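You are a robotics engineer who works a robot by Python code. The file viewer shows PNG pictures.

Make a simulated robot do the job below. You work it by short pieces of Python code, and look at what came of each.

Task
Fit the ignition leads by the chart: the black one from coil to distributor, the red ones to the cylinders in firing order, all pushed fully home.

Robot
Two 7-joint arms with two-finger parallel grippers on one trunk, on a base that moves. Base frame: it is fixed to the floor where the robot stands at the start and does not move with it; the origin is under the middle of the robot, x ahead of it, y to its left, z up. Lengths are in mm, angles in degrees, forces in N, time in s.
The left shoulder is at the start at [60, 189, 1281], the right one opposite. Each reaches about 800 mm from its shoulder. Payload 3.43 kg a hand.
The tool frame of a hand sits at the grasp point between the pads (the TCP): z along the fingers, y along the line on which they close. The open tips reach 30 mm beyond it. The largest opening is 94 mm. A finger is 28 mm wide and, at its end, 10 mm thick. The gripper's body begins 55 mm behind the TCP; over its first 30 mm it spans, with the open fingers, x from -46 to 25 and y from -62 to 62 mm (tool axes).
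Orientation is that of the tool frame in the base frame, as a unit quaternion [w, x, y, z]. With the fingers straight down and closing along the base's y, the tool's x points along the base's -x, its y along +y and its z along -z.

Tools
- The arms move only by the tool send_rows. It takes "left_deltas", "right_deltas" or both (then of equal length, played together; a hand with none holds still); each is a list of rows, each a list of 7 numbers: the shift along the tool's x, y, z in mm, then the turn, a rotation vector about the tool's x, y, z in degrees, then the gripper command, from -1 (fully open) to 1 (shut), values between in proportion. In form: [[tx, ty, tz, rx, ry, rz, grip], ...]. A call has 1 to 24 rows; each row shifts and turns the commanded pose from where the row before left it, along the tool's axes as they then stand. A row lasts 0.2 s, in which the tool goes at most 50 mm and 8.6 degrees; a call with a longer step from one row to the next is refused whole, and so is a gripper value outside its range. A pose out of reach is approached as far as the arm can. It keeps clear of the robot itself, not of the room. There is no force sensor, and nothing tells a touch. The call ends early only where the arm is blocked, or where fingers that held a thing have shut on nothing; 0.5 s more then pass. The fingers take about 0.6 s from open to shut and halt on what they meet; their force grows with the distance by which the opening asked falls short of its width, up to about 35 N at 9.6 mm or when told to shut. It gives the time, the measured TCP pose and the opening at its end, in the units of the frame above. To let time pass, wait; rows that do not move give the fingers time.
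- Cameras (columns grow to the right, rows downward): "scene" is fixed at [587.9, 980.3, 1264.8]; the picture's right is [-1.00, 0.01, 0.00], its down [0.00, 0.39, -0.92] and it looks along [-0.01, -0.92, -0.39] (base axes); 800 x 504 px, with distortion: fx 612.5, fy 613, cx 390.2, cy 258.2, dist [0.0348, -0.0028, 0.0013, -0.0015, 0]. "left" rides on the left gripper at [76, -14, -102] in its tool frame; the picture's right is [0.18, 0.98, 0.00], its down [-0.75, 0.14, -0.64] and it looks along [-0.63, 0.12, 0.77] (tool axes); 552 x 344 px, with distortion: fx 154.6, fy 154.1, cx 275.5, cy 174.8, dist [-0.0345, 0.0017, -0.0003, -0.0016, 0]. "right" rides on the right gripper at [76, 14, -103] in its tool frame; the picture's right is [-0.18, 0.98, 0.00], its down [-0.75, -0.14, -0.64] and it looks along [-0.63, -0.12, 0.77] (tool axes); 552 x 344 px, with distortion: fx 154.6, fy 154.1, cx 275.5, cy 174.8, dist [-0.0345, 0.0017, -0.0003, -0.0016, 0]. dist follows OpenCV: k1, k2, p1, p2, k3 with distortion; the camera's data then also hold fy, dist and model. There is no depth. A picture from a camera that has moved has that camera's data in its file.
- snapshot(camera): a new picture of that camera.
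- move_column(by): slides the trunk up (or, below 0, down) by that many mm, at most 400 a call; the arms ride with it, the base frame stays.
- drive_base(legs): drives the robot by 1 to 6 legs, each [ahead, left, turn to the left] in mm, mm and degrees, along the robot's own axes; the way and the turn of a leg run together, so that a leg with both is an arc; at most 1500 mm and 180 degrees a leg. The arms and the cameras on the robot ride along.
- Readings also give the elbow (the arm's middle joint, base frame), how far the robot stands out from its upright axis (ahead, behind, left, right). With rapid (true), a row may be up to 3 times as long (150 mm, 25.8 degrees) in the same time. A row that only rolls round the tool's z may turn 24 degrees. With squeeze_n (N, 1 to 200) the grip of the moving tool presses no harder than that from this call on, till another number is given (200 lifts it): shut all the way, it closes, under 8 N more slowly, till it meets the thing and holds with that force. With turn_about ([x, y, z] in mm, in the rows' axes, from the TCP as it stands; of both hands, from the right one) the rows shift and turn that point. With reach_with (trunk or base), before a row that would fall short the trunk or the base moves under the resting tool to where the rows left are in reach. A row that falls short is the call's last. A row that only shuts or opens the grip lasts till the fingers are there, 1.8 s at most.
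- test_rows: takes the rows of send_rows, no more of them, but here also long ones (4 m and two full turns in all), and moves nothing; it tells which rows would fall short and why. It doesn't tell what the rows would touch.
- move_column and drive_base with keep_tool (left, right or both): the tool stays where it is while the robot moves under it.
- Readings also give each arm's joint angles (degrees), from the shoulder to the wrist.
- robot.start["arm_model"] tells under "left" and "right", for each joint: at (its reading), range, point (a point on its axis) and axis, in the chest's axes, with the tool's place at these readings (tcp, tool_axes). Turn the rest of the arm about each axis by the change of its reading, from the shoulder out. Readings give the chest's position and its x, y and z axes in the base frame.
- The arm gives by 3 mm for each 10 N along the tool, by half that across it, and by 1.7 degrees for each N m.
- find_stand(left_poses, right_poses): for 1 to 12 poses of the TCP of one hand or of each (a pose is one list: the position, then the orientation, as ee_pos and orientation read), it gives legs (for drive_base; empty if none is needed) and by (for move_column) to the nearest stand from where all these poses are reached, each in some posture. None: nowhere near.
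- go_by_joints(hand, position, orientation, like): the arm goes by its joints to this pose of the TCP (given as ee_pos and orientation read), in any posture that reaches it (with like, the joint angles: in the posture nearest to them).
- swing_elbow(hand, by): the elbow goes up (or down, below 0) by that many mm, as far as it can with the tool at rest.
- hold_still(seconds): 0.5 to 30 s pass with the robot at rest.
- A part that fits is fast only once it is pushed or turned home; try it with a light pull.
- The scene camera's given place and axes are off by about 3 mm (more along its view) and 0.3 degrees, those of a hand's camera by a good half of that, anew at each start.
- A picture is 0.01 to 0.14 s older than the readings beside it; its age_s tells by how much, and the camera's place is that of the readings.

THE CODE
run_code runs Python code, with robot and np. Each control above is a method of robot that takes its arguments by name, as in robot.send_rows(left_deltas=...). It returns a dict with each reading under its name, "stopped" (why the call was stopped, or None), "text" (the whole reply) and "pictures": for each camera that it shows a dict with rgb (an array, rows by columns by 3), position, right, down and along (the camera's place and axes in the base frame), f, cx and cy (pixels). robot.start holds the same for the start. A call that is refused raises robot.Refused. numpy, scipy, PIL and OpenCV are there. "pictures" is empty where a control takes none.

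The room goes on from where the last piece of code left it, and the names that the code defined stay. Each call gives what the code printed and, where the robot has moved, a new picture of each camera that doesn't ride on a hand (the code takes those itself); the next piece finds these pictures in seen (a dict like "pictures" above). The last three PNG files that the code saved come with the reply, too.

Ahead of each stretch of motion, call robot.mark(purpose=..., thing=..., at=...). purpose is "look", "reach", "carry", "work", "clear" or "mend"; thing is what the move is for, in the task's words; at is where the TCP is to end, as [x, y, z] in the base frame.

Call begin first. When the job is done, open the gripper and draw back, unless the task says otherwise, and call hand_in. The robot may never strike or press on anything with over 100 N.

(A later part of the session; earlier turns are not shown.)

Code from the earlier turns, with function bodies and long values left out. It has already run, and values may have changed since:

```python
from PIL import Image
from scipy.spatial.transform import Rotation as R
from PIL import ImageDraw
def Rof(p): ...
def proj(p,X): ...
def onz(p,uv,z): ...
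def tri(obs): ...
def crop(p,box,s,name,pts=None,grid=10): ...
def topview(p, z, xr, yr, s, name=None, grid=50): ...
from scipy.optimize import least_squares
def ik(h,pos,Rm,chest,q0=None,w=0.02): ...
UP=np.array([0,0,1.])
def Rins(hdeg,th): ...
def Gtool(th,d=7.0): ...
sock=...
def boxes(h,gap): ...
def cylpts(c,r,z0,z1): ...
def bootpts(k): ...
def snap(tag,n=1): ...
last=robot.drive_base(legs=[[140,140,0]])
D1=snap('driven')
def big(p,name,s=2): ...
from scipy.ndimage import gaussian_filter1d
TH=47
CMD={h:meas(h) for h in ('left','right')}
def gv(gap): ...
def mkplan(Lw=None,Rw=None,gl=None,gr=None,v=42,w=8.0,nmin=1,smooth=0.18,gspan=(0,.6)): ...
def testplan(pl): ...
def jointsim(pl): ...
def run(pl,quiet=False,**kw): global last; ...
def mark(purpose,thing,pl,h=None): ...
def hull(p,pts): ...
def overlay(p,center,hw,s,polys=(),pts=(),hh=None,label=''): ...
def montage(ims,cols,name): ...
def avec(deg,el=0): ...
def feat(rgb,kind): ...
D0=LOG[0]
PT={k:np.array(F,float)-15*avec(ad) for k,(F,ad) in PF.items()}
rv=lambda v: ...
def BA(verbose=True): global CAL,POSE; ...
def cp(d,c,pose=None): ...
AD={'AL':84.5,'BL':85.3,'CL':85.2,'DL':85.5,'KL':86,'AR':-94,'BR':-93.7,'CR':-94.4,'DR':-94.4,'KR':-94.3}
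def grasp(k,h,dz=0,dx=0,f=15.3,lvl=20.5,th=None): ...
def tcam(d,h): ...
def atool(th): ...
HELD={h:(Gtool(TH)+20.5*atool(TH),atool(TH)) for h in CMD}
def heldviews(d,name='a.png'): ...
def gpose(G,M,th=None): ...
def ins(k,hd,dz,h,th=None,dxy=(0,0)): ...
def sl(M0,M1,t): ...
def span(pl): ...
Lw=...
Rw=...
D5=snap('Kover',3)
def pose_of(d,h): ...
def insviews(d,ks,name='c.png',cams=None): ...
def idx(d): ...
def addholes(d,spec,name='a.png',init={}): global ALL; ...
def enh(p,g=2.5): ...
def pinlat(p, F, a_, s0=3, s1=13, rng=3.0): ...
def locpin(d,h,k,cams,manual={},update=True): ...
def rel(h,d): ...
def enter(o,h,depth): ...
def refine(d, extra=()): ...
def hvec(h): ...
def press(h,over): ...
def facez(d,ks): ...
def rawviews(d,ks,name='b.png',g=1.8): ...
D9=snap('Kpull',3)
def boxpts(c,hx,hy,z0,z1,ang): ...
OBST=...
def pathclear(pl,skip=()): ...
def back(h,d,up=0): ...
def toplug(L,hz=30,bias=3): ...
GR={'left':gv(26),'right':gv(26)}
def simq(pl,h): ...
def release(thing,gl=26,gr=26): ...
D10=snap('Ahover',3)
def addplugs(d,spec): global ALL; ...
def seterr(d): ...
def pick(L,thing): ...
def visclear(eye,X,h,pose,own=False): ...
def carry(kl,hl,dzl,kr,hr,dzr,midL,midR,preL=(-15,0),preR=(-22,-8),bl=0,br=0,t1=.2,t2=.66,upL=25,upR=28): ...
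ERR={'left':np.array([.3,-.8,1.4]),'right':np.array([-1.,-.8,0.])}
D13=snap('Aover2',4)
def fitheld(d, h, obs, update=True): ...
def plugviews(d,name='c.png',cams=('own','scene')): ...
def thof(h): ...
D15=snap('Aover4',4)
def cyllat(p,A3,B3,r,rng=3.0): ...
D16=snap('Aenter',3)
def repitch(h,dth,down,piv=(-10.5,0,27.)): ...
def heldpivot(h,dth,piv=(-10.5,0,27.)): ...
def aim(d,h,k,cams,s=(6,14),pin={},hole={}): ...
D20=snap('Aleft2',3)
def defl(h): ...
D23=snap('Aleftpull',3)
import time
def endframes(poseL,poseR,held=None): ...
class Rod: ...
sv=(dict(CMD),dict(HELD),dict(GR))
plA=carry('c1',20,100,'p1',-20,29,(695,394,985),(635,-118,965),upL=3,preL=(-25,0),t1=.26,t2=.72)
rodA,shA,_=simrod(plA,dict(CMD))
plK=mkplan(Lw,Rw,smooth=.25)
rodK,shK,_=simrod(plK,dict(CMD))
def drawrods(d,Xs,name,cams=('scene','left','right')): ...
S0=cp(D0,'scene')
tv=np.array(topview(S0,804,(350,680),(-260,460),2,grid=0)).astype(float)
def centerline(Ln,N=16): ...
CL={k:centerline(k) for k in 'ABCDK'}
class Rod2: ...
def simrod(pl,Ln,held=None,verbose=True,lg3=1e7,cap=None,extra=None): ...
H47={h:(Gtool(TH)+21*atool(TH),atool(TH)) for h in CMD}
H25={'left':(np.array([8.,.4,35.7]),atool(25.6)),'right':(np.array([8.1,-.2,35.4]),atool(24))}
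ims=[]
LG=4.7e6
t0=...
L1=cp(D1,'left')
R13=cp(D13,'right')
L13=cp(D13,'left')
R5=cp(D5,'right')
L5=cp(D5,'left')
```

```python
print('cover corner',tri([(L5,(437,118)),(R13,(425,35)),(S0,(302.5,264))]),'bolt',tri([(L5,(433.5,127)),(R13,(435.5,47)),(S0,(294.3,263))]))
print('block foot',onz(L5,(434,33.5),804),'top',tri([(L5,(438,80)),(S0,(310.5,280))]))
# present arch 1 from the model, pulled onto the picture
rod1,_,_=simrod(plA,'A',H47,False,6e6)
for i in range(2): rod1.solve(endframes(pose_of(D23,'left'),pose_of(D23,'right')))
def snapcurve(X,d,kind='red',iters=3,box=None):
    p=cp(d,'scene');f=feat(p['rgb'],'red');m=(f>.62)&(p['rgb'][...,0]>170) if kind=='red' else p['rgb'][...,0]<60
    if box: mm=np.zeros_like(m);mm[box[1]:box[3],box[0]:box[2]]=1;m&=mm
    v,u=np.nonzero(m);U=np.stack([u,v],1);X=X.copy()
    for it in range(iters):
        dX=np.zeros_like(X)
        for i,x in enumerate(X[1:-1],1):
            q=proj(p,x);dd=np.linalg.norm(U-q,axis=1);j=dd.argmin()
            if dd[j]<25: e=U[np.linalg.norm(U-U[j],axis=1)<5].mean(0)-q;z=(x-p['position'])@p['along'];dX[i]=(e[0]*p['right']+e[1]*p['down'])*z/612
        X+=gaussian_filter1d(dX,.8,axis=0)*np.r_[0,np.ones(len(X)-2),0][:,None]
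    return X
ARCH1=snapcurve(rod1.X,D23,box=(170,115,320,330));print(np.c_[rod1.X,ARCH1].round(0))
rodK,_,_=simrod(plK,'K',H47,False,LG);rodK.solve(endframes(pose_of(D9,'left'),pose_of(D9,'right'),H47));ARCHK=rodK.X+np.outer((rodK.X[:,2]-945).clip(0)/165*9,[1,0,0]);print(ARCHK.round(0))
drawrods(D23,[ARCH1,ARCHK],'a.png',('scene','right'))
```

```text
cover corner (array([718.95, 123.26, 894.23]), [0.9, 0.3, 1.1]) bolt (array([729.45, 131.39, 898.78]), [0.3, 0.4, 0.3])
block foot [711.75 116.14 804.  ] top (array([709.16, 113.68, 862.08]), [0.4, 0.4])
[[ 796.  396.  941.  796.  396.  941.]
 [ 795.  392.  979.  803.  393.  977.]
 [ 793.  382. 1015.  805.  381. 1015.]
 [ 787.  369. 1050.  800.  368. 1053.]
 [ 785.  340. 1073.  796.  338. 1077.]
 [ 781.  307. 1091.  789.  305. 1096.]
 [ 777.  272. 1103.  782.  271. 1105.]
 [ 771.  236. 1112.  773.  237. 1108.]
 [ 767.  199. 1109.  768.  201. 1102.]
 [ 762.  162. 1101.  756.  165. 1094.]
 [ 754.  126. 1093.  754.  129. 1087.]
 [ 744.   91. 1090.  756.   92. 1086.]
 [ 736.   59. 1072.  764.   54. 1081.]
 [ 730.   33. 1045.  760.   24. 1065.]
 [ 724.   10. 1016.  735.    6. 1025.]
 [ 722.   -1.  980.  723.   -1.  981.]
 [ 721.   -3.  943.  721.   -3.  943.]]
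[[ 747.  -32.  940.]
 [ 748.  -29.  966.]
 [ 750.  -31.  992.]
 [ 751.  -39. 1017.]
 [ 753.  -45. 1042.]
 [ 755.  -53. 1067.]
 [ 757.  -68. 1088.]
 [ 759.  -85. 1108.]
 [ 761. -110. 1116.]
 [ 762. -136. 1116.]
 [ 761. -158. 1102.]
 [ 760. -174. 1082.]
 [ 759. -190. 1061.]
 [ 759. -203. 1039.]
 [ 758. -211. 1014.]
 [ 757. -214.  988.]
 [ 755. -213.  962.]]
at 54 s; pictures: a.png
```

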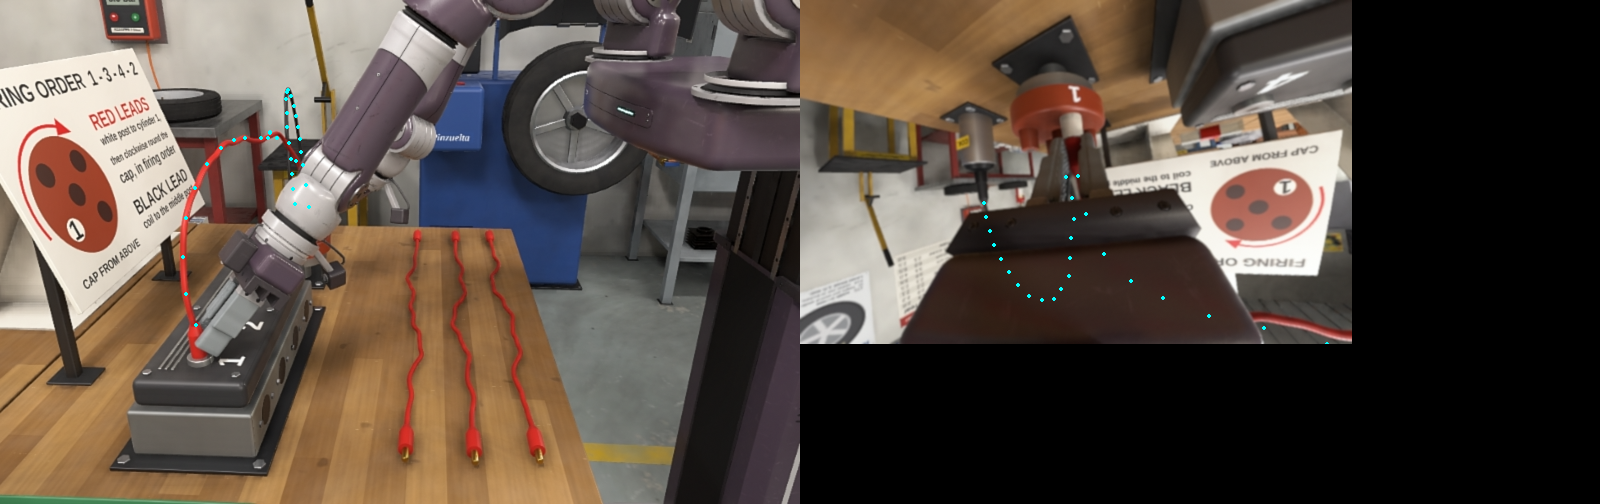

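```python
def boxpolys(p,pose,B):
    t,M=pose;out=[]
    for lo,hi in B: out.append(hull(p,t+np.array([[x,y,z] for x in (lo[0],hi[0]) for y in (lo[1],hi[1]) for z in (lo[2],hi[2])])@M.T))
    return out
def campts(h,w=12,hh=10,dp=20,f=2):
    c,Rc=CAL[h];return np.array([c+Rc.T@np.array([x,y,z]) for x in (-w,w) for y in (-hh,hh) for z in (-dp,f)])
ims=[]
for d,h,hw,s in ((D1,'left',90,4),(D20,'left',90,4),(D15,'right',60,6)):
    p=cp(d,'scene');t,M=pose_of(d,h);ims.append(overlay(p,proj(p,t+M@np.array([25,0,-95])),hw,s,boxpolys(p,(t,M),boxes(h,16)[6:])+[hull(p,t+campts(h)@M.T)]))
p=cp(D5,'right');t,M=pose_of(D5,'left')
p=cp(D10,'scene');t,M=pose_of(D10,'left');ims.append(overlay(p,proj(p,t+M@np.array([25,0,-65])),90,4,boxpolys(p,(t,M),boxes('left',32))+[hull(p,t+campts('left')@M.T)]))
montage(ims,2,'a.png')
```

```text
at 54 s; pictures: a.png
```

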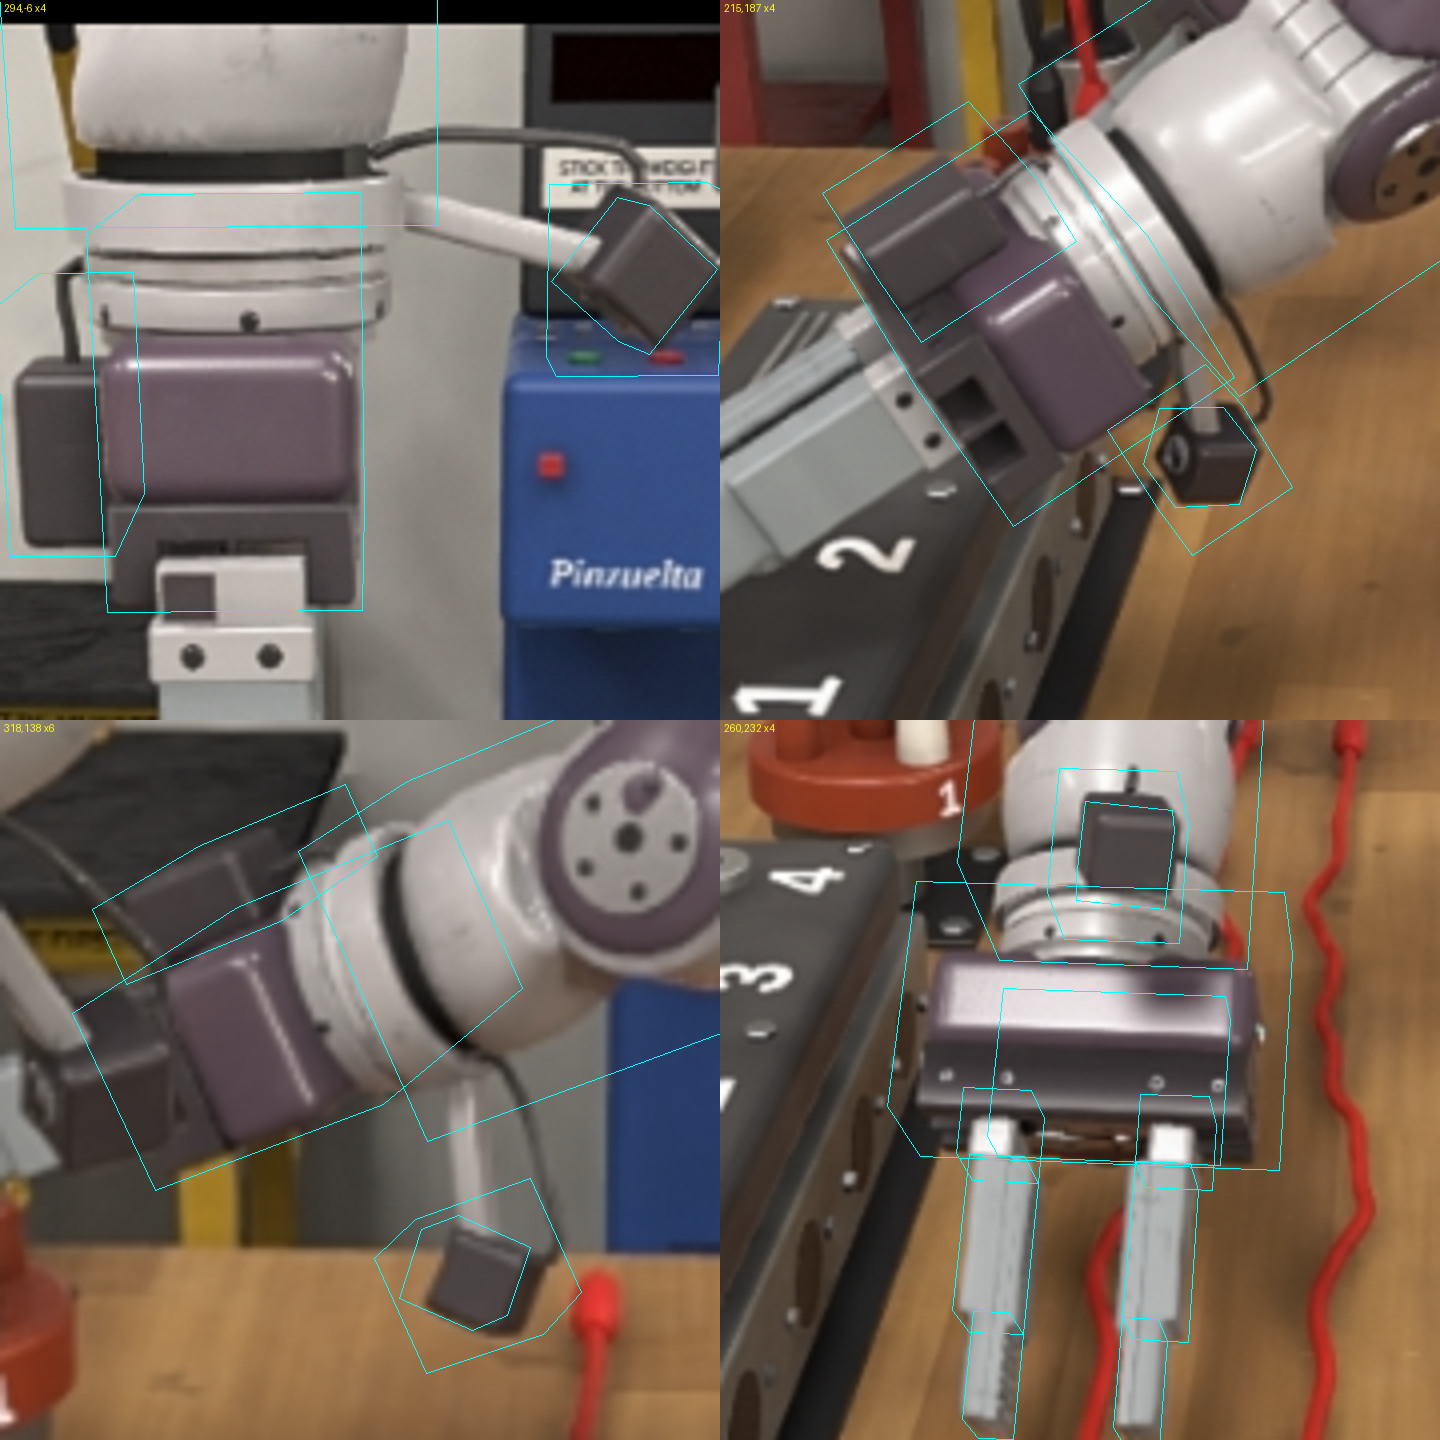

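```python
def boxes(h,gap):
    g=gap/2;B=[]
    for sg in (1,-1):
        for (z0,z1,t,w) in ((5,30,11,14),(-45,5,15,15),(-65,-45,15,17)):
            ys=sorted([sg*g,sg*(g+t)]);B.append(((-w,ys[0],z0),(w,ys[1],z1)))
    B+=[((-25,-48,-104),(25,48,-55)),((-46,-28,-102),(-25,28,-65)),((-31,-31,-170),(31,31,-104)),((-36,-36,-245),(36,36,-170)),((30,-20,-128),(80,20,-108))]
    return B
def sdbox(q,lo,hi):
    d=np.maximum(np.array(lo)-q,q-np.array(hi));return np.where((d<0).all(1),d.max(1),np.linalg.norm(np.maximum(d,0),axis=1)).min()
def clear(h,pos,Rm,gap,pts):
    q=(pts-pos)@Rm;return min(min(sdbox(q,lo,hi) for lo,hi in boxes(h,gap)),sdbox((q-CAL[h][0])@CAL[h][1].T,(-13,-13,-26),(13,13,1)))
def dens(X,n=8): u=np.linspace(0,len(X)-1,(len(X)-1)*n+1);return np.stack([np.interp(u,np.arange(len(X)),X[:,i]) for i in range(3)],1)
ARCH1[12:15]=rod1.X[12:15]+[3,0,0];ARCH1[11]=[748,92,1088]
OBST['engine']=np.vstack([boxpts((788.3,275.3),60,157,860,896,-4.1),boxpts((788.3,275.3),67,165,800,863,-4.1)]+[cylpts(sock[k],14,895,903) for k in ('c1','c2','c3','c4')])
OBST.update(p1=bootpts('p1'),c1=bootpts('c1'),ar1=dens(ARCH1),arK=dens(ARCHK))
for th,lvl in ((22,27.5),(26,27),(30,26)):
    row=[]
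    for hd in (-45,-50,-55,-60,-65):
        M=Rins(hd,th);pos=PT['p3']+UP*(lvl-1)-M@Gtool(th);row.append(f"{hd}: "+'/'.join(f"{k}{clear('right',pos,M,22,OBST[k]):.0f}" for k in ('engine','p1','ar1','mid')))
    print(th,row)
THS={'left':22,'right':26};LV={'left':27.5,'right':26.5}
HB={h:(Gtool(THS[h])+LV[h]*atool(THS[h]),atool(THS[h])) for h in CMD}
def wp(h,G,hd,al,lean,yaw=-4):
    s=1 if h=='left' else -1;M=rv([0,0,yaw])@rv([0,lean,0])@rv([s*(90-al),0,0])@Rins(hd-yaw,THS[h]);return np.array(G,float)-M@Gtool(THS[h])-ERR[h],M
def insB(k,hd,dz,h,lean=0):
    M=rv([0,lean,0])@Rins(hd,THS[h]);return PT[k]+UP*(dz-17)-M@(HB[h][0]+17*HB[h][1])-ERR[h],M
def graspB(Ln,h,dz=0): return grasp(Ln+h[0].upper(),h,dz-.4,f=15.2,lvl=LV[h],th=THS[h])
def planfrom(start,Lw,Rw,**kw):
    sv=dict(CMD);CMD.update(start);pl=mkplan(Lw,Rw,**kw);CMD.update(sv);return pl
from scipy.spatial.distance import cdist
def rodclear(shapes,names=('ar1',)):
    for n in names:
        out=[]
        for X in shapes:
            Xd=dens(X);D=cdist(Xd,OBST[n]);i,j=np.unravel_index(D.argmin(),D.shape);out.append(f'{D.min():5.0f}')
        print(n.ljust(4)[:4],' '.join(out))
    print('chrt',' '.join(f"{(918+(X[:,1]+85)*.071+(X[:,2]-924)*.31-X[:,0]).min():5.0f}" for X in shapes))
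    print('topx',' '.join(f"{X[8,0]:5.0f}" for X in shapes));print('topz',' '.join(f"{X[8,2]:5.0f}" for X in shapes))
def tryB(W,lgs=(4.7e6,9e6),Ln='B',end=None,names=('ar1','engine'),**kw):
    st={h:graspB(Ln,h) for h in CMD};end=end or (insB('c3',-45,28,'left'),insB('p3',-56,28,'right'))
    pl=planfrom(st,[wp('left',*w[0]) for w in W]+[end[0]],[wp('right',*w[1]) for w in W]+[end[1]],smooth=.25,**kw)
    for lg in lgs: print('lg',lg);rod,sh,o=simrod(pl,Ln,HB,True,lg);rodclear(sh,names)
    pathclear(pl);print('wrists',[int(np.linalg.norm(a_[0]-a_[1][:,2]*205-b_[0]+b_[1][:,2]*205)) for a_,b_ in zip(pl['left'][0],pl['right'][0])]);return pl
WB=[[((570,395,838),-88,35,0),((533,-155,838),76,35,0)],
    [((590,355,868),-70,66,4),((560,-60,868),35,66,4)],
    [((640,320,880),-50,88,25),((615,50,880),-12,88,25)],
    [((715,300,965),-45,92,28),((685,70,960),-38,92,28)],
    [((772,262,972),-45,92,14),((748,45,968),-52,92,14)]]
plB=tryB(WB)
```

```text
22 ['-45: engine23/p11/ar18/mid8', '-50: engine11/p14/ar112/mid8', '-55: engine2/p17/ar115/mid8', '-60: engine-5/p110/ar118/mid7', '-65: engine-9/p113/ar121/mid7']
26 ['-45: engine25/p11/ar18/mid8', '-50: engine13/p14/ar112/mid8', '-55: engine4/p17/ar115/mid8', '-60: engine-1/p110/ar118/mid7', '-65: engine-5/p113/ar121/mid7']
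30 ['-45: engine28/p11/ar18/mid8', '-50: engine18/p14/ar112/mid8', '-55: engine12/p17/ar115/mid8', '-60: engine8/p110/ar118/mid7', '-65: engine6/p113/ar120/mid7']
lg 4700000.0
pivL   1.3   2.4   3.3   4.2   4.8   1.5   0.6   0.5   0.5   0.5   0.7   1.0   1.4   1.8   2.2   2.6   3.0   3.3   3.5   3.7   3.8   3.6   3.1   2.1   1.1   0.4
pivR   1.4   2.5   3.3   4.2   4.9   1.7   0.9   0.8   0.7   0.8   1.0   1.4   1.9   2.4   2.8   3.2   3.5   3.7   3.8   3.9   3.8   3.5   2.9   1.9   0.8   0.2
|L|    1.4   2.6   3.7   4.7   5.4   2.8   1.8   1.5   1.4   1.4   1.6   2.0   2.5   3.0   3.4   3.8   4.0   4.3   4.5   4.6   4.7   4.5   4.0   3.1   2.1   1.7
|R|    2.1   3.5   4.5   5.3   6.0   3.8   2.7   2.2   2.0   1.8   1.9   2.2   2.6   3.0   3.3   3.5   3.7   3.9   4.0   4.1   4.0   3.7   3.2   2.5   2.1   2.2
midz    -7   -14   -21   -29   -29    87   128   147   161   171   177   178   173   164   155   145   135   128   122   119   124   148   179   214   233   236
midx    32    64    82    93   106   103    80    71    67    66    74    91   112   133   151   165   177   185   190   194   191   176   148    96    34    -2
ar1    196   177   163   152   136    85    97   102   104   102    94    77    56    37    30    33    36    37    36    32    27    27    33    39    33    19
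engi   130    97    79    66    51    71   116   138   140   139   134   124   112    99    87    78    70    65    61    62    73    81    80    74    69    67
chrt   304   280   263   251   238   277   311   321   326   328   321   299   269   237   209   183   160   139   119   100    86    87   102   147   170   164
topx   581   613   632   644   659   659   639   634   634   638   651   676   706   735   762   785   807   829   853   878   899   908   902   866   811   778
topz   804   804   804   804   812   934   982  1006  1025  1041  1052  1056  1054  1048  1041  1034  1030  1033  1047  1067  1092  1123  1157  1190  1206  1206
lg 9000000.0
pivL   1.0   1.9   2.7  -0.7  -0.5  -0.4  -0.4  -0.3  -0.2  -0.1   0.1   0.2   0.3   0.5   0.7   1.0   1.2   1.4   1.5   1.6   1.7   1.5   1.3   0.9   0.6   0.5
pivR   1.1   1.9   2.7  -0.6  -0.5  -0.4  -0.3  -0.3  -0.2  -0.1   0.0   0.2   0.3   0.5   0.8   1.0   1.1   1.3   1.4   1.4   1.4   1.2   1.0   0.6   0.3   0.1
|L|    1.1   2.2   3.2   0.7   0.5   0.5   0.5   0.5   0.5   0.5   0.6   0.8   1.0   1.3   1.5   1.7   1.9   2.0   2.2   2.3   2.4   2.3   2.2   2.0   1.8   1.7
|R|    1.9   3.1   4.0   1.2   1.0   0.9   0.9   0.8   0.8   0.8   0.8   0.9   1.1   1.3   1.4   1.5   1.6   1.7   1.8   1.9   1.9   1.9   1.9   1.9   2.0   2.0
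midz    -7   -14   -18   105   122   137   151   162   172   181   189   195   197   197   195   192   188   185   183   182   187   203   220   233   237   237
midx    33    64    82    21    18    21    25    29    31    34    40    51    68    85   101   116   128   137   143   146   142   122    92    52    17    -1
ar1    195   175   160   148   148   144   139   135   132   128   120   107    89    69    45    23     9    13    10    10    13    16    26    35    26    19
engi   129    98    79   152   157   154   151   147   144   140   134   128   118   108    97    87    77    69    61    62    73    81    80    74    69    67
chrt   304   281   264   347   353   353   351   350   348   345   341   336   319   296   271   248   226   206   186   168   155   157   169   180   170   164
topx   581   613   631   572   570   577   585   592   598   606   617   637   661   687   712   736   758   781   806   831   850   854   846   821   793   778
topz   804   804   807   938   963   985  1004  1021  1037  1051  1064  1073  1079  1081  1081  1081  1082  1090  1107  1130  1155  1179  1198  1209  1209  1207
left eng116 eng119 eng122 eng125 eng126 eng127 eng128 eng128 eng125 eng121 eng115 eng109 eng102 eng94 eng87 eng79 eng70 eng61 eng45 eng40 eng39 eng44 eng46 eng40 eng33 eng30
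right cap149 coi154 coi157 coi160 cap164 cap162 cap151 cap142 cap133 cap124 cap116 cap107 cap98 cap92 cap87 cap83 cap81 cap77 cap74 p167 p158 ar144 ar132 p120 p118 mid13
wrists [469, 508, 552, 595, 630, 653, 664, 668, 667, 659, 641, 613, 577, 539, 499, 459, 419, 377, 337, 297, 261, 235, 217, 213, 218, 221]
at 54 s; pictures: none, as the robot has not moved
```

```python
def simrod(pl,Ln,held=None,verbose=True,lg3=1e7,cap=None,extra=None,rod=None):
    rod=rod.copy() if rod else Rod2(Ln,lg3);out=[];shapes=[]
    for a_,b_ in zip(pl['left'][0],pl['right'][0]):
        X0=rod.X.copy();on=(X0[:,2]<809)*np.sqrt(rod.w*rod.l*.7/6)
        ex=lambda X:np.r_[(X[:,0]-X0[:,0])*on,extra(X) if extra else []]
        m=rod.solve(endframes(a_,b_,held),cap,ex);mid=rod.X[8]-(rod.X[0]+rod.X[-1])/2;out.append([*m,np.linalg.norm(rod.m[0]),np.linalg.norm(rod.m[1]),mid[2],mid[0],*np.degrees(rod.slip)]);shapes.append(rod.X.copy())
    out=np.array(out)
    if verbose:
        for n,c in zip(('pivL','pivR','|L| ','|R| ','midz','midx')+(('slpL','slpR') if cap else ()),out.T): print(n,' '.join(f'{v:5.1f}' if n[0] not in 'ms' else f'{v:5.0f}' for v in c))
    return rod,shapes,out
def ruck(Ln,kc,tw,ln=0,als=(4,8,13,19,26,33,40,47,54,61),fl=.3):
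    G0={h:graspB(Ln,h)[0]+ERR[h]+graspB(Ln,h)[1]@Gtool(THS[h]) for h in CMD};u=(G0['left']-G0['right']);u/=np.linalg.norm(u);pl={h:([],[]) for h in CMD}
    for al in als:
        a_=np.radians(al);c=592*kc*a_**2+22*(1-np.cos(a_));z=UP*(44*np.sin(a_)+1)
        pl['left'][0].append(wp('left',G0['left']-u*c*fl+z,-94+tw*al*.5,al,ln*al));pl['right'][0].append(wp('right',G0['right']+u*c*(1-fl)+z,86-tw*al,al,ln*al))
    return pl
for kc,tw,ln in ((.1,0,0),(.15,0,0),(.2,0,0),(.25,0,0),(.15,1.2,0),(.2,1.2,0),(.15,1.2,-.3),(.2,1.2,-.3)):
    _,_,o=simrod(ruck('B',kc,tw,ln),'B',HB,False,5e6);print(kc,tw,ln,'\n L',o[:,0].round(1),'\n R',o[:,1].round(1),'\n z',o[:,4].round(0),'x',o[:,5].round(0))
```

```text
0.1 0 0 
 L [1.5 2.1 2.8 3.5 4.3 4.4 2.3 2.7 3.1 3.4] 
 R [1.5 2.1 2.8 3.5 4.4 4.4 2.3 2.7 3.1 3.5] 
 z [ -9. -13. -18. -23. -29. -24.  69.  84.  96. 108.] x [4. 4. 4. 4. 4. 5. 9. 7. 6. 6.]
0.15 0 0 
 L [1.5 2.1 2.7 3.2 3.8 4.4 4.6 1.6 1.7 1.9] 
 R [1.5 2.1 2.7 3.2 3.8 4.3 4.6 1.6 1.8 1.9] 
 z [ -9. -13. -18. -23. -29. -35. -37. 110. 125. 140.] x [4. 4. 4. 4. 5. 5. 6. 6. 7. 7.]
0.2 0 0 
 L [1.5 2.  2.6 3.1 3.6 4.  4.4 0.8 0.7 0.7] 
 R [1.5 2.1 2.5 3.  3.5 4.  4.3 0.8 0.8 0.8] 
 z [ -9. -13. -18. -23. -29. -35. -40. 129. 147. 164.] x [4. 4. 4. 4. 5. 6. 7. 7. 8. 8.]
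0.25 0 0 
 L [ 1.5  2.   2.5  2.9  3.4  3.8  4.1  4.5 -0.1 -0.2] 
 R [ 1.5  2.   2.5  2.9  3.3  3.7  4.   4.3 -0.  -0.2] 
 z [ -9. -13. -18. -23. -29. -35. -40. -45. 165. 183.] x [4. 4. 4. 4. 6. 7. 8. 9. 9. 8.]
0.15 1.2 0 
 L [1.4 2.  2.6 3.2 3.7 4.2 1.4 1.5 1.6 1.7] 
 R [1.6 2.1 2.7 3.2 3.7 4.  1.1 1.1 0.9 0.7] 
 z [ -9. -13. -17. -23. -29. -35.  93. 111. 127. 141.] x [4. 4. 4. 4. 5. 6. 2. 4. 3. 2.]
0.2 1.2 0 
 L [1.4 1.9 2.5 2.9 3.3 3.7 4.1 0.7 0.8 0.8] 
 R [1.6 2.1 2.6 3.1 3.7 4.1 4.5 0.6 0.4 0.2] 
 z [ -9. -13. -18. -23. -29. -35. -39. 131. 149. 166.] x [ 4.  4.  4.  5.  6.  8. 13.  3.  3.  2.]
0.15 1.2 -0.3 
 L [1.4 1.9 2.5 3.  3.5 3.8 1.4 0.8 0.7 0.5] 
 R [ 1.6  2.1  2.7  3.2  3.6  3.6  1.1 -0.4 -0.8 -1.3] 
 z [ -9. -13. -17. -23. -29. -33.  93.  81.  96. 107.] x [  4.   4.   4.   4.   2.  -0. -10. -73. -80. -91.]
0.2 1.2 -0.3 
 L [ 1.4  1.9  2.3  2.7  3.   3.2  3.   0.7 -0.3 -0.6] 
 R [ 1.6  2.1  2.7  3.1  3.5  3.7  3.5  0.1 -1.6 -2.1] 
 z [ -9. -13. -18. -23. -29. -33. -35. 128. 109. 121.] x [   4.    4.    4.    4.    3.    2.   -3.  -31.  -98. -111.]
at 54 s; pictures: none, as the robot has not moved
```

```python
def minlift(h,M):
    pts=[HB[h][0]+17*HB[h][1]]+[[x,y,z] for lo,hi in boxes(h,15) for x in (lo[0],hi[0]) for y in (lo[1],hi[1]) for z in (lo[2],hi[2])]+list(campts(h))
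    z=(np.array(pts)-Gtool(THS[h]))@M[2];z[0]-=4;return max(0,-z.min()-5)
def seq(Ln,keys,n=4,fl=.3):
    # keys: (alL,alR,twL,twR,compress,lean)
    G0={h:graspB(Ln,h)[0]+ERR[h]+graspB(Ln,h)[1]@Gtool(THS[h]) for h in CMD};u=(G0['left']-G0['right']);u/=np.linalg.norm(u);pl={h:([],[]) for h in CMD};K=np.array([[0]*6]+keys,float)
    for t in np.linspace(0,len(keys),n*len(keys)+1)[1:]:
        aL,aR,tL,tR,c,ln=[np.interp(t,np.arange(len(K)),K[:,i]) for i in range(6)]
        for h,al,hd,d in (('left',aL,-94+tL,-u*c*fl),('right',aR,86-tR,u*c*(1-fl))):
            M=wp(h,G0[h],hd,al,ln)[1];pl[h][0].append(wp(h,G0[h]+d+UP*minlift(h,M),hd,al,ln))
    return pl
tests={'asym':[(0,20,0,15,25,0),(0,45,0,45,75,0),(30,60,15,70,130,0),(70,75,30,90,230,0)],
'asym2':[(0,12,0,15,40,0),(0,35,0,45,100,0),(30,60,15,70,160,0),(70,75,30,90,230,0)],
'roll':[(3,3,40,40,0,0),(15,15,75,80,4,0),(45,45,80,95,50,0),(75,75,60,105,170,0)],
'roll2':[(8,8,35,40,2,0),(25,25,60,75,14,-10),(50,50,60,90,75,-5),(75,75,55,105,200,0)],
'roll3':[(10,10,25,30,4,-15),(30,30,45,60,30,-20),(52,52,50,85,100,-5),(75,75,50,105,220,0)]}
for k,keys in tests.items():
    _,_,o=simrod(seq('B',keys),'B',HB,False,5e6);print(k,'\n L',o[:,0].round(1),'\n R',o[:,1].round(1),'\n |R|',o[:,3].round(1),'\n z',o[:,4].round(0),'\n x',o[:,5].round(0))
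```

```text
asym 
 L [0.8 0.8 0.8 0.8 0.8 0.8 0.8 1.1 2.5 4.1 0.8 0.6 0.  0.  0.2 0.4] 
 R [ 1.5  2.1  2.5  2.7  2.7  2.6  2.7  3.2  4.1  4.8  2.   1.8  0.8  0.4
  0.1 -0.1] 
 |R| [1.6 2.4 3.  3.2 3.4 3.3 3.3 3.5 4.3 4.9 2.5 2.1 1.3 1.  1.  1. ] 
 z [ -7.  -9. -12. -12. -10.  -1.   8.  18.   9.   3. 116. 137. 166. 182.
 193. 201.] 
 x [ 4.  4.  5.  7. 13. 21. 34. 53. 73. 88. 71. 64. 36. 21. 11.  4.]
asym2 
 L [ 0.8  0.8  0.8  0.8  0.8  0.8  0.8  0.8  2.3  3.6 -1.1  0.2 -0.4 -0.3
  0.   0.4] 
 R [ 1.3  1.8  2.2  2.5  2.8  3.   3.1  3.   3.3  4.2  0.1  1.6  0.6  0.2
  0.  -0.1] 
 |R| [1.5 2.5 3.3 3.9 4.4 4.7 4.8 4.6 4.7 5.  2.1 2.5 1.6 1.2 1.  1. ] 
 z [ -7.  -8.  -9. -10. -12. -11.  -8.   3.   7.  -0. 158. 151. 178. 189.
 196. 201.] 
 x [ 4.  4.  4.  4.  7. 14. 22. 35. 55. 76. 34. 77. 40. 22. 12.  4.]
roll 
 L [0.9 0.9 0.9 0.8 0.8 0.7 0.6 0.7 0.6 0.7 0.5 0.4 0.5 0.7 0.9 1.1] 
 R [ 1.2  1.5  1.6  1.6  1.7  1.6  1.3  0.7  1.   1.   0.1 -0.1 -0.2 -0.3
 -0.4 -0.5] 
 |R| [1.2 1.5 1.8 2.  2.4 2.6 2.7 3.6 2.8 3.1 1.4 2.1 1.9 1.9 2.  2.1] 
 z [ -9. -11. -13. -15. -17. -17. -17. -22. -23. -24.  81.  91. 120. 141.
 157. 170.] 
 x [ 4.  3.  3.  3.  3.  2.  2. -0.  7. 11.  4.  0.  0. -0. -0. -1.]
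roll2 
 L [ 1.1  1.2  1.3  1.3  1.2  1.1  1.2  1.4  1.2  0.1 -0.3  0.2  0.3  0.4
  0.6  0.9] 
 R [ 1.4  1.8  2.   2.1  2.2  2.   1.6  0.6 -0.5 -0.7 -1.1 -0.7 -0.7 -0.6
 -0.5 -0.4] 
 |R| [1.4 1.8 2.2 2.5 2.8 2.9 3.1 4.  3.4 1.5 2.1 2.  1.7 1.5 1.4 1.4] 
 z [ -9. -12. -14. -16. -18. -19. -20. -25. -25.  82.  94. 113. 139. 159.
 174. 186.] 
 x [  4.   4.   3.   3.   3.   3.   0.  -9. -28. -36. -45. -31. -25. -17.
  -9.  -1.]
roll3 
 L [ 1.1  1.2  1.2  1.2  0.8  0.8  0.9  1.3 -0.2 -0.9 -0.6  0.   0.1  0.3
  0.5  0.7] 
 R [ 1.4  1.9  2.2  2.4  2.6  2.5  1.7 -0.6 -1.6 -1.8 -1.4 -0.8 -0.7 -0.5
 -0.4 -0.3] 
 |R| [1.5 1.9 2.3 2.7 2.9 2.9 2.1 3.8 2.6 2.9 2.1 1.5 1.2 1.1 1.1 1.1] 
 z [-10. -13. -15. -17. -20. -20. -16. -23.  50.  70. 108. 134. 155. 172.
 185. 196.] 
 x [  4.   4.   3.   2.   2.   0.  -7. -53. -78. -86. -66. -37. -28. -19.
 -10.  -1.]
at 54 s; pictures: none, as the robot has not moved
```

```python
ERR={'left':np.array([.2,0,1.5]),'right':np.array([-.6,-.9,0.])}
def toplug(Ln,hz=30,bl=0,br=0,bk=50,frac=.6):
    W={}
    for h,b_ in (('left',bl),('right',br)):
        g=graspB(Ln,h,hz);b=back(h,bk);m=(b[0]*.4+g[0]*.6);m[2]=max(b[0][2]-25,945);m[0]=min(m[0],620)
        W[h]=[b,(m,rv([0,b_,0])@sl(b[1],g[1],frac)),g]
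    return W
GR={'left':gv(26),'right':gv(26)}
W=toplug('B');pl=mkplan(W['left'],W['right'],gv(32),gv(32),smooth=.22,gspan=(.3,.4));print(testplan(pl));jointsim(pl);pathclear(pl)
```

```text
(19, 'every row is in reach')
left J5 [-112. -115. -118. -121. -123. -125. -126. -126. -125. -123. -120. -115.
 -109. -104.  -99.  -95.  -93.  -92.  -91.] 
 J6 [18. 17. 15. 13. 11. 10.  9.  8.  8.  9.  9. 10. 11. 13. 15. 17. 19. 21.
 22.] 
 end [  2.  76.   1. 101. -91.  22.  -5.   0.] maxerr 0.0
right J5 [-116. -118. -121. -125. -127. -129. -130. -130. -129. -127. -124. -120.
 -116. -111. -106. -103. -101. -100. -100.] 
 J6 [30. 29. 26. 22. 19. 16. 14. 13. 12. 12. 12. 13. 14. 16. 18. 20. 23. 25.
 26.] 
 end [  11.   70.   13.   99. -100.   26.    4.    0.] maxerr 0.0
left c18 c130 eng40 eng39 eng44 eng48 eng54 eng63 eng68 eng74 eng80 eng86 eng93 eng100 eng105 eng114 eng115 eng119 eng122
right p16 p128 p134 p141 p151 p165 cap70 cap77 cap87 cap97 cap107 cap116 cap127 cap135 cap137 cap141 cap146 cap151 coi152
at 54 s; pictures: scene
```

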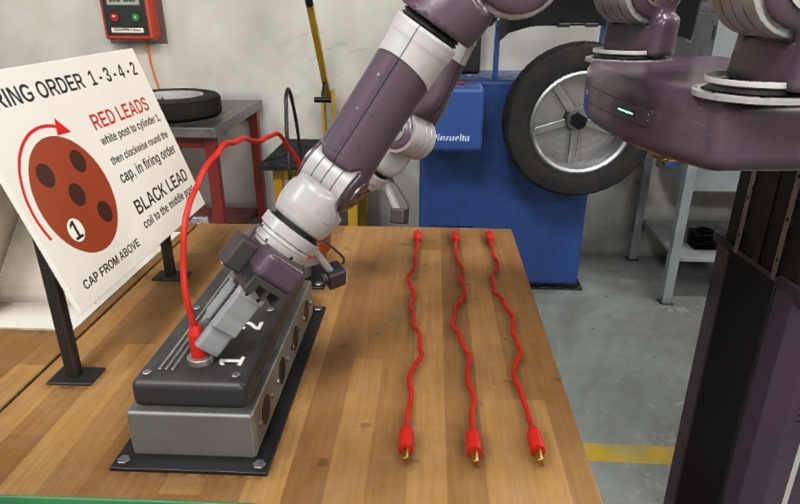

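```python
def setgrip(tl,tr):
    for h,t in (('left',tl),('right',tr)):
        THS[h]=t;LV[h]=28*np.cos(np.radians(t))+(2.0 if h=='left' else 1.5);HB[h]=(Gtool(t)+LV[h]*atool(t),atool(t))
setgrip(12,19)
def simq(pl,h,q=None):
    q=np.array(last[h+'_joint angles'] if q is None else q[:7]);Q=[np.r_[q,0]]
    for p,M in pl[h][0]: q,e=ik(h,p,M,np.array(last['chest position']),q);Q.append(np.r_[q,e])
    return np.array(Q)
def showq(Q,h):
    for j in (4,5,6): print(h[0],f'J{j+1}',' '.join(f'{v:4.0f}' for v in Q[:,j]))
    print('   end',Q[-1].round(0),'maxerr',Q[:,7].max().round(1))
W=toplug('B',bl=6,br=4);pl0=mkplan(W['left']+[graspB('B','left')],W['right']+[graspB('B','right')],smooth=.22)
Q0={h:simq(pl0,h) for h in CMD}
for h in CMD: showq(Q0[h],h)
def keypath(Ln,keys,fl=.3):
    G0={h:graspB(Ln,h)[0]+ERR[h]+graspB(Ln,h)[1]@Gtool(THS[h]) for h in CMD};u=(G0['left']-G0['right']);u/=np.linalg.norm(u);W=[]
    for aL,aR,tL,tR,c,ln,dx,dz in keys:
        W.append([(G0['left']-u*c*fl+[dx,0,dz],-94+tL,aL,ln),(G0['right']+u*c*(1-fl)+[dx,0,dz],86-tR,aR,ln)])
    return W
WB=keypath('B',[(16,21,4,4,14,0,3,22),(27,32,35,35,24,0,20,50),(40,42,68,75,45,0,45,75),(72,72,62,98,175,3,65,85)])+[[((650,320,893),-40,86,22),((622,50,890),-20,92,22)],
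    [((715,300,965),-40,86,25),((685,70,962),-38,96,25)],
    [((772,262,976),-40,88,12),((748,45,972),-47,93,12)]]
plB=tryB(WB,end=(insB('c3',-38,28,'left'),insB('p3',-49,28,'right')))
for h in CMD: showq(simq(plB,h,Q0[h][-1]),h)
simrod(plB,'B',HB,True,5e6,3.1);
```

```text
l J5 -110 -112 -115 -119 -123 -126 -129 -132 -136 -139 -141 -138 -107  -79  -75  -77  -81  -85  -89  -91
l J6   18   18   17   13   10    7    5    3    1    1    1    2    2    3    5    7    8   10   12   12
l J7  130  132  131  127  123  118  113  108  103   99   93   83   44    9   -2   -7  -10  -13  -13  -12
   end [  8.  85.  -9. 102. -91.  12. -12.   0.] maxerr 0.4
r J5 -117 -116 -118 -123 -127 -131 -134 -136 -137 -138 -137 -134 -129 -123 -116 -111 -108 -106 -107 -107
r J6   29   30   29   25   21   17   13   10    8    7    7    7    8    9   11   13   15   18   20   20
r J7  148  148  147  143  138  132  126  120  112  104   95   84   72   57   43   30   19   10    6    6
   end [  15.   78.    4.  100. -107.   20.    6.    0.] maxerr 0.0
lg 4700000.0
pivL   1.2   2.0   2.8   3.5   4.0   4.1   3.9   4.4   4.2   3.4   2.3   1.4   1.1   1.0   1.1   1.3   1.5   2.1   2.8   3.3   3.7   3.8   3.8   3.2   2.2   1.1   0.4
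pivR   1.4   2.3   3.1   3.9   4.4   4.4   4.1   4.5   4.3   3.5   2.3   1.3   0.8   0.6   0.6   0.5   0.8   1.4   2.3   3.1   3.6   3.8   3.7   3.1   2.1   0.9   0.2
|L|    1.3   2.2   3.1   3.9   4.6   5.1   5.3   5.2   4.7   3.8   2.8   2.2   1.9   1.8   1.7   1.8   1.9   2.2   2.9   3.6   4.2   4.5   4.5   4.0   3.0   2.0   1.5
|R|    1.4   2.3   3.2   3.9   4.6   5.0   4.9   4.9   4.4   3.5   2.4   1.6   1.3   1.2   1.2   1.2   1.4   1.8   2.5   3.2   3.7   3.9   3.8   3.3   2.5   1.9   2.0
midz    -7   -16   -25   -33   -41   -42   -41   -34    -9    30    67    91   110   130   147   162   175   181   173   155   137   130   139   174   212   233   235
midx     3     1    -1    -5    -8   -11   -10    32    56    63    46    24    18    18    21    26    41    76   118   154   176   184   180   152   100    35    -2
ar1    214   207   200   195   193   187   177   142   109    90    98   113   116   113   109   104    89    54    17    14    22    21    19    26    36    32    19
engi   159   159   159   155   151   147   143   105    77    74    98   122   118   114   111   107   102    94    84    73    63    62    76    83    76    69    67
chrt   329   326   326   329   332   335   333   298   278   281   306   327   324   321   317   314   310   284   233   182   140   113    96   106   147   170   163
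topx   551   551   551   551   551   552   558   605   633   645   633   616   614   619   627   637   658   699   748   794   836   869   895   897   866   811   778
topz   804   804   804   804   804   809   817   830   861   905   947   976   999  1023  1043  1060  1075  1081  1074  1059  1059  1079  1111  1153  1191  1206  1205
lg 9000000.0
pivL   0.9   1.6   2.5   2.5   0.9   0.9   1.0   1.0   1.0   0.9   0.9   0.8   0.7   0.7   0.8   0.9   1.0   1.1   1.3   1.4   1.6   1.6   1.6   1.3   0.9   0.6   0.4
pivR   1.1   1.8   2.6   2.4   1.0   1.1   1.2   1.2   1.1   1.0   0.8   0.6   0.4   0.2   0.1   0.1   0.1   0.3   0.6   1.0   1.2   1.4   1.3   1.1   0.7   0.3   0.1
|L|    1.0   1.8   2.8   3.1   0.9   1.1   1.2   1.3   1.4   1.5   1.6   1.7   1.6   1.5   1.5   1.6   1.6   1.4   1.4   1.7   2.0   2.2   2.3   2.2   1.9   1.6   1.5
|R|    1.1   1.8   2.7   2.4   1.1   1.1   1.2   1.3   1.4   1.4   1.5   1.5   1.4   1.3   1.3   1.3   1.3   1.1   1.0   1.3   1.5   1.7   1.8   1.8   1.8   1.8   1.8
midz    -7   -16   -25   -16    56    62    66    72    77    83    89    98   114   132   149   164   179   193   199   197   191   189   197   217   232   237   237
midx     3     2    -0    -3    16    12     9     8     8     8     7     6     6     8    10    14    23    45    75   105   127   135   127    96    54    17    -1
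ar1    213   204   197   181   148   145   142   139   135   132   130   128   126   122   118   113   104    82    51    12     4     2     7    18    32    25    19
engi   159   159   158   155   139   143   143   138   134   129   125   122   118   114   111   107   102    95    86    75    63    62    76    83    76    69    67
chrt   329   326   328   330   337   342   343   340   336   333   330   327   324   321   317   314   310   304   284   245   207   181   166   174   183   170   163
topx   551   551   551   552   576   575   577   581   586   590   594   597   602   609   616   625   640   668   705   745   786   820   843   841   821   793   779
topz   804   804   804   821   901   913   925   936   947   958   969   983  1003  1025  1045  1063  1080  1093  1099  1101  1113  1138  1169  1196  1211  1210  1206
left eng117 eng120 eng125 eng131 eng126 eng123 eng119 eng115 eng112 eng110 eng108 eng107 eng104 eng100 eng96 eng91 eng85 eng78 eng71 eng62 eng44 eng36 eng40 eng45 eng43 eng34 eng31
right coi151 coi152 coi154 coi159 coi163 coi159 coi155 coi152 coi148 coi146 coi143 coi142 cap140 cap124 cap108 cap94 cap80 cap71 cap72 cap75 cap75 eng63 p153 ar131 p117 p19 mid6
wrists [536, 580, 625, 655, 670, 677, 679, 674, 662, 646, 626, 603, 578, 554, 531, 505, 474, 435, 396, 357, 314, 274, 239, 216, 209, 214, 218]
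l J5  -91  -92  -93  -87  -73  -60  -53  -48  -46  -44  -42  -40  -39  -39  -42  -46  -50  -54  -58  -62  -66  -70  -71  -70  -64  -57  -51  -49
l J6   12    9    3   -3   -9  -17  -25  -33  -41  -49  -56  -63  -68  -71  -72  -71  -70  -69  -66  -62  -59  -56  -53  -52  -55  -60  -64  -66
l J7  -12  -12  -13  -21  -37  -49  -57  -61  -63  -63  -62  -61  -58  -53  -46  -39  -31  -22  -12   -3    8   18   24   28   25   20   15   13
   end [  6.  74.  33.  55. -49. -66.  13.   0.] maxerr 0.1
r J5 -107 -112 -122 -123 -114 -103  -88  -66  -53  -44  -38  -31  -25  -16   -6    4   16   28   40   50   62   78   95  105  104   99   93   90
r J6   20   16    9   -0   -8  -13  -17  -24  -32  -41  -50  -59  -67  -73  -77  -79  -78  -74  -66  -57  -49  -44  -46  -52  -58  -63  -65  -66
r J7    6    9   16   14    3   -6  -19  -39  -49  -55  -57  -57  -55  -49  -42  -33  -25  -18  -14  -14  -17  -28  -42  -51  -51  -47  -43  -40
   end [-26.  77.  38.  27.  90. -66. -40.   0.] maxerr 0.0
pivL   1.2   1.9   2.7   3.0   3.0   3.1   3.1   3.0   2.8   2.8   3.3   3.1   3.1   3.3   3.4   3.5   3.7   3.9   3.5   2.8   2.8   3.1   3.4   3.4   3.4   3.2   3.1
pivR   1.4   2.2   2.9   3.3   3.3   3.3   3.2   3.1   2.8   2.8   2.9   2.7   2.7   2.8   3.1   3.3   3.7   4.0   3.6   2.9   2.7   3.1   3.4   3.4   3.4   3.4   3.2
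|L|    1.2   2.1   3.0   3.5   3.9   4.3   4.8   5.2   5.6   5.7   4.4   4.3   4.2   4.1   4.0   3.9   3.9   3.9   3.5   3.2   3.5   3.9   4.0   3.9   3.8   3.5   3.4
|R|    1.4   2.2   3.0   3.3   3.4   3.7   4.1   4.7   5.0   5.1   4.2   4.3   4.3   4.4   4.6   4.8   5.2   5.3   4.3   2.9   2.8   3.2   3.4   3.5   3.5   3.5   3.4
midz    -7   -16   -25   -33   -41   -48   -54   -60   -63   -61   -20    -8     6    18    23    21    -0   -53   -97  -100  -118  -145  -168  -175  -175  -169  -166
midx     3     1    -1    -3    -6    -7    -6    -2     3    18    84    94   109   126   142   157   173   181   179   185   180   164   141   127   124   131   138
slpL     0     0     1     3     6     9    11    14    15    17    21    24    27    31    37    44    53    66    77    78    79    83    89    97   104   108   111
slpR     0     0     2     6    11    16    19    22    24    25    27    28    29    31    33    37    45    62    78    80    81    84    91    99   106   112   116
at 54 s; pictures: none, as the robot has not moved
```

```python
W=toplug('B',bl=13,br=8);pl=mkplan(W['left'],W['right'],gv(32),gv(32),smooth=.22,gspan=(.3,.4));t=testplan(pl);print(t);pathclear(pl)
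Qs={h:simq(pl,h) for h in CMD}
for h in CMD: showq(Qs[h],h)
if t[1].startswith('every') and all(np.abs(np.diff(Q[:,4])).max()<25 and Q[:,4].min()>-145 for Q in Qs.values()):
    release('red lead of cylinder 1');mark('reach','red lead for cylinder 3',pl);run(pl)
    D24=snap('Bhover',3);addplugs(D24,{'left':['CL','DL'],'right':['CR','DR']});big(D24['left'],'a.png');big(D24['right'],'b.png')
```

```text
(19, 'every row is in reach')
left c18 c130 eng40 eng40 eng45 eng49 eng54 eng58 eng63 eng69 eng76 eng84 eng92 eng99 eng105 eng111 eng114 eng119 eng123
right p16 p127 p133 p140 p150 p162 cap68 cap74 cap83 cap92 cap101 cap111 cap122 cap135 cap137 cap143 coi148 coi151 coi152
l J5 -110 -112 -115 -118 -120 -122 -125 -127 -130 -131 -164 -164 -164 -164 -164 -164  -57  -71  -82  -87
l J6   18   18   16   13    9    6    4    2    1    0   -2   -4   -5   -5   -3   -0   10   10   11   12
l J7  130  132  131  126  121  115  110  105  100   94  120  112  104   96   88   81  -30  -23  -18  -15
   end [  8.  79.  -9. 107. -87.  12. -15.   0.] maxerr 26.7
r J5 -117 -116 -118 -122 -126 -129 -131 -133 -134 -134 -132 -128 -120 -110 -103 -101 -102 -103 -105 -106
r J6   29   30   29   25   20   16   13   10    7    6    6    6    7    8    9   12   14   16   18   20
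r J7  148  148  147  142  138  132  126  119  112  104   95   83   67   49   34   24   17   11    7    5
   end [  15.   76.   -2.  108. -106.   20.    5.    0.] maxerr 0.0
at 54 s; pictures: scene
```

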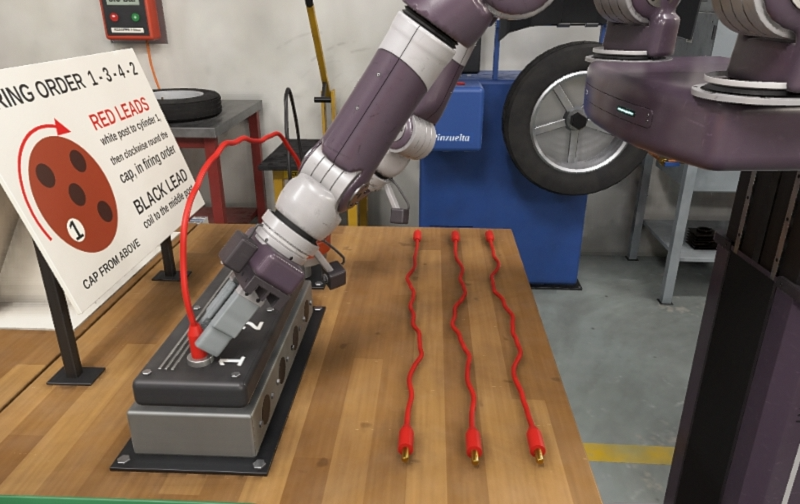

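```python
def toplug(Ln,hz=30,bl=(0,0,0),br=(0,0,0),bk=50,frac=.6):
    W={}
    for h,b_ in (('left',bl),('right',br)):
        g=graspB(Ln,h,hz);b=back(h,bk);m=(b[0]*.4+g[0]*.6);m[2]=max(b[0][2]-25,945);m[0]=min(m[0],620)
        W[h]=[b,(m,rv(b_)@sl(b[1],g[1],frac)),g]
    return W
W=toplug('B',bl=(13,6,0),br=(-7,6,0));pl=mkplan(W['left'],W['right'],gv(32),gv(32),smooth=.22,gspan=(.3,.4));t=testplan(pl);print(t);pathclear(pl)
Qs={h:simq(pl,h) for h in CMD}
for h in CMD: showq(Qs[h],h)
if t[1].startswith('every') and all(np.abs(np.diff(Q[:,4])).max()<25 and Q[:,4].min()>-145 for Q in Qs.values()):
    release('red lead of cylinder 1');mark('reach','red lead for cylinder 3',pl);run(pl)
    D24=snap('Bhover',3);addplugs(D24,{'left':['CL','DL'],'right':['CR','DR']});big(D24['left'],'a.png');big(D24['right'],'b.png')
```

```text
(19, 'every row is in reach')
left c18 c129 eng39 eng38 eng43 eng46 eng51 eng60 eng66 eng70 eng76 eng83 eng90 eng98 eng103 eng111 eng116 eng120 eng123
right p16 p127 p133 p140 p149 p161 cap68 cap74 cap82 cap92 cap102 cap111 cap122 cap134 cap136 cap143 coi149 coi151 coi152
l J5 -110 -112 -114 -115 -116 -117 -116 -115 -112 -109 -105 -101  -98  -96  -96  -95  -94  -91  -88  -86
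l J6   18   18   17   16   14   13   12   12   12   12   12   13   13   13   13   12   12   12   12   12
l J7  130  132  130  124  118  111  103   95   85   75   64   53   43   34   26   17    8   -3  -12  -17
   end [  8.  76.  -2. 103. -86.  12. -17.   0.] maxerr 0.0
r J5 -117 -116 -117 -120 -122 -124 -125 -125 -124 -122 -119 -115 -111 -108 -106 -105 -105 -104 -104 -104
r J6   29   30   29   26   22   19   17   15   13   12   12   12   13   13   14   15   16   17   19   19
r J7  148  148  146  141  135  128  121  113  104   95   84   73   61   50   40   31   21   12    6    2
   end [  15.   70.   10.  101. -104.   19.    2.    0.] maxerr 0.0
left pos [772.5 384.2 936.8] err [-1.08 -0.07 -0.18] rot [0.12 0.11 0.25] gap 25.5 q [-0.2, 51.7, 57.2, 37.2, -110.5, 17.6, 129.8]
right pos [696.3   7.  936.1] err [-0.33 -1.12  1.22] rot [ 0.06 -0.39  0.09] gap 25.6 q [-16.8, 36.2, 81.4, 36.1, -117.6, 29.6, 147.9]
t 54.5 chest [143.2, 140.1, 1279.5] stopped None
left pos [568.8 419.9 863.9] err [0.1  0.8  1.92] rot [-0.05  0.1  -0.1 ] gap 30.7 q [7.6, 74.6, -1.0, 102.9, -85.6, 11.7, -17.2]
right pos [ 529.2 -206.6  864.6] err [ 1.42 -2.49  0.45] rot [-0.05  0.16 -0.27] gap 30.5 q [15.2, 69.1, 10.5, 101.0, -103.4, 19.2, 2.1]
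t 59.5 chest [143.1, 140.2, 1277.4] stopped None
left CL [ 0.08 -0.15] 86.1
left DL [-0.23 -0.21] 86.6
right CR [-0.97  0.19] -94.7
right DR [-0.95 -0.27] -94.7
left refined by [-0.03 -0.2  -0.13] actual-cmd [-0.19  0.08  1.72]
right refined by [-0.78  0.16  0.21] actual-cmd [ 0.31 -1.88  0.37]
at 60 s; pictures: scene, c.png, a.png, b.png
```

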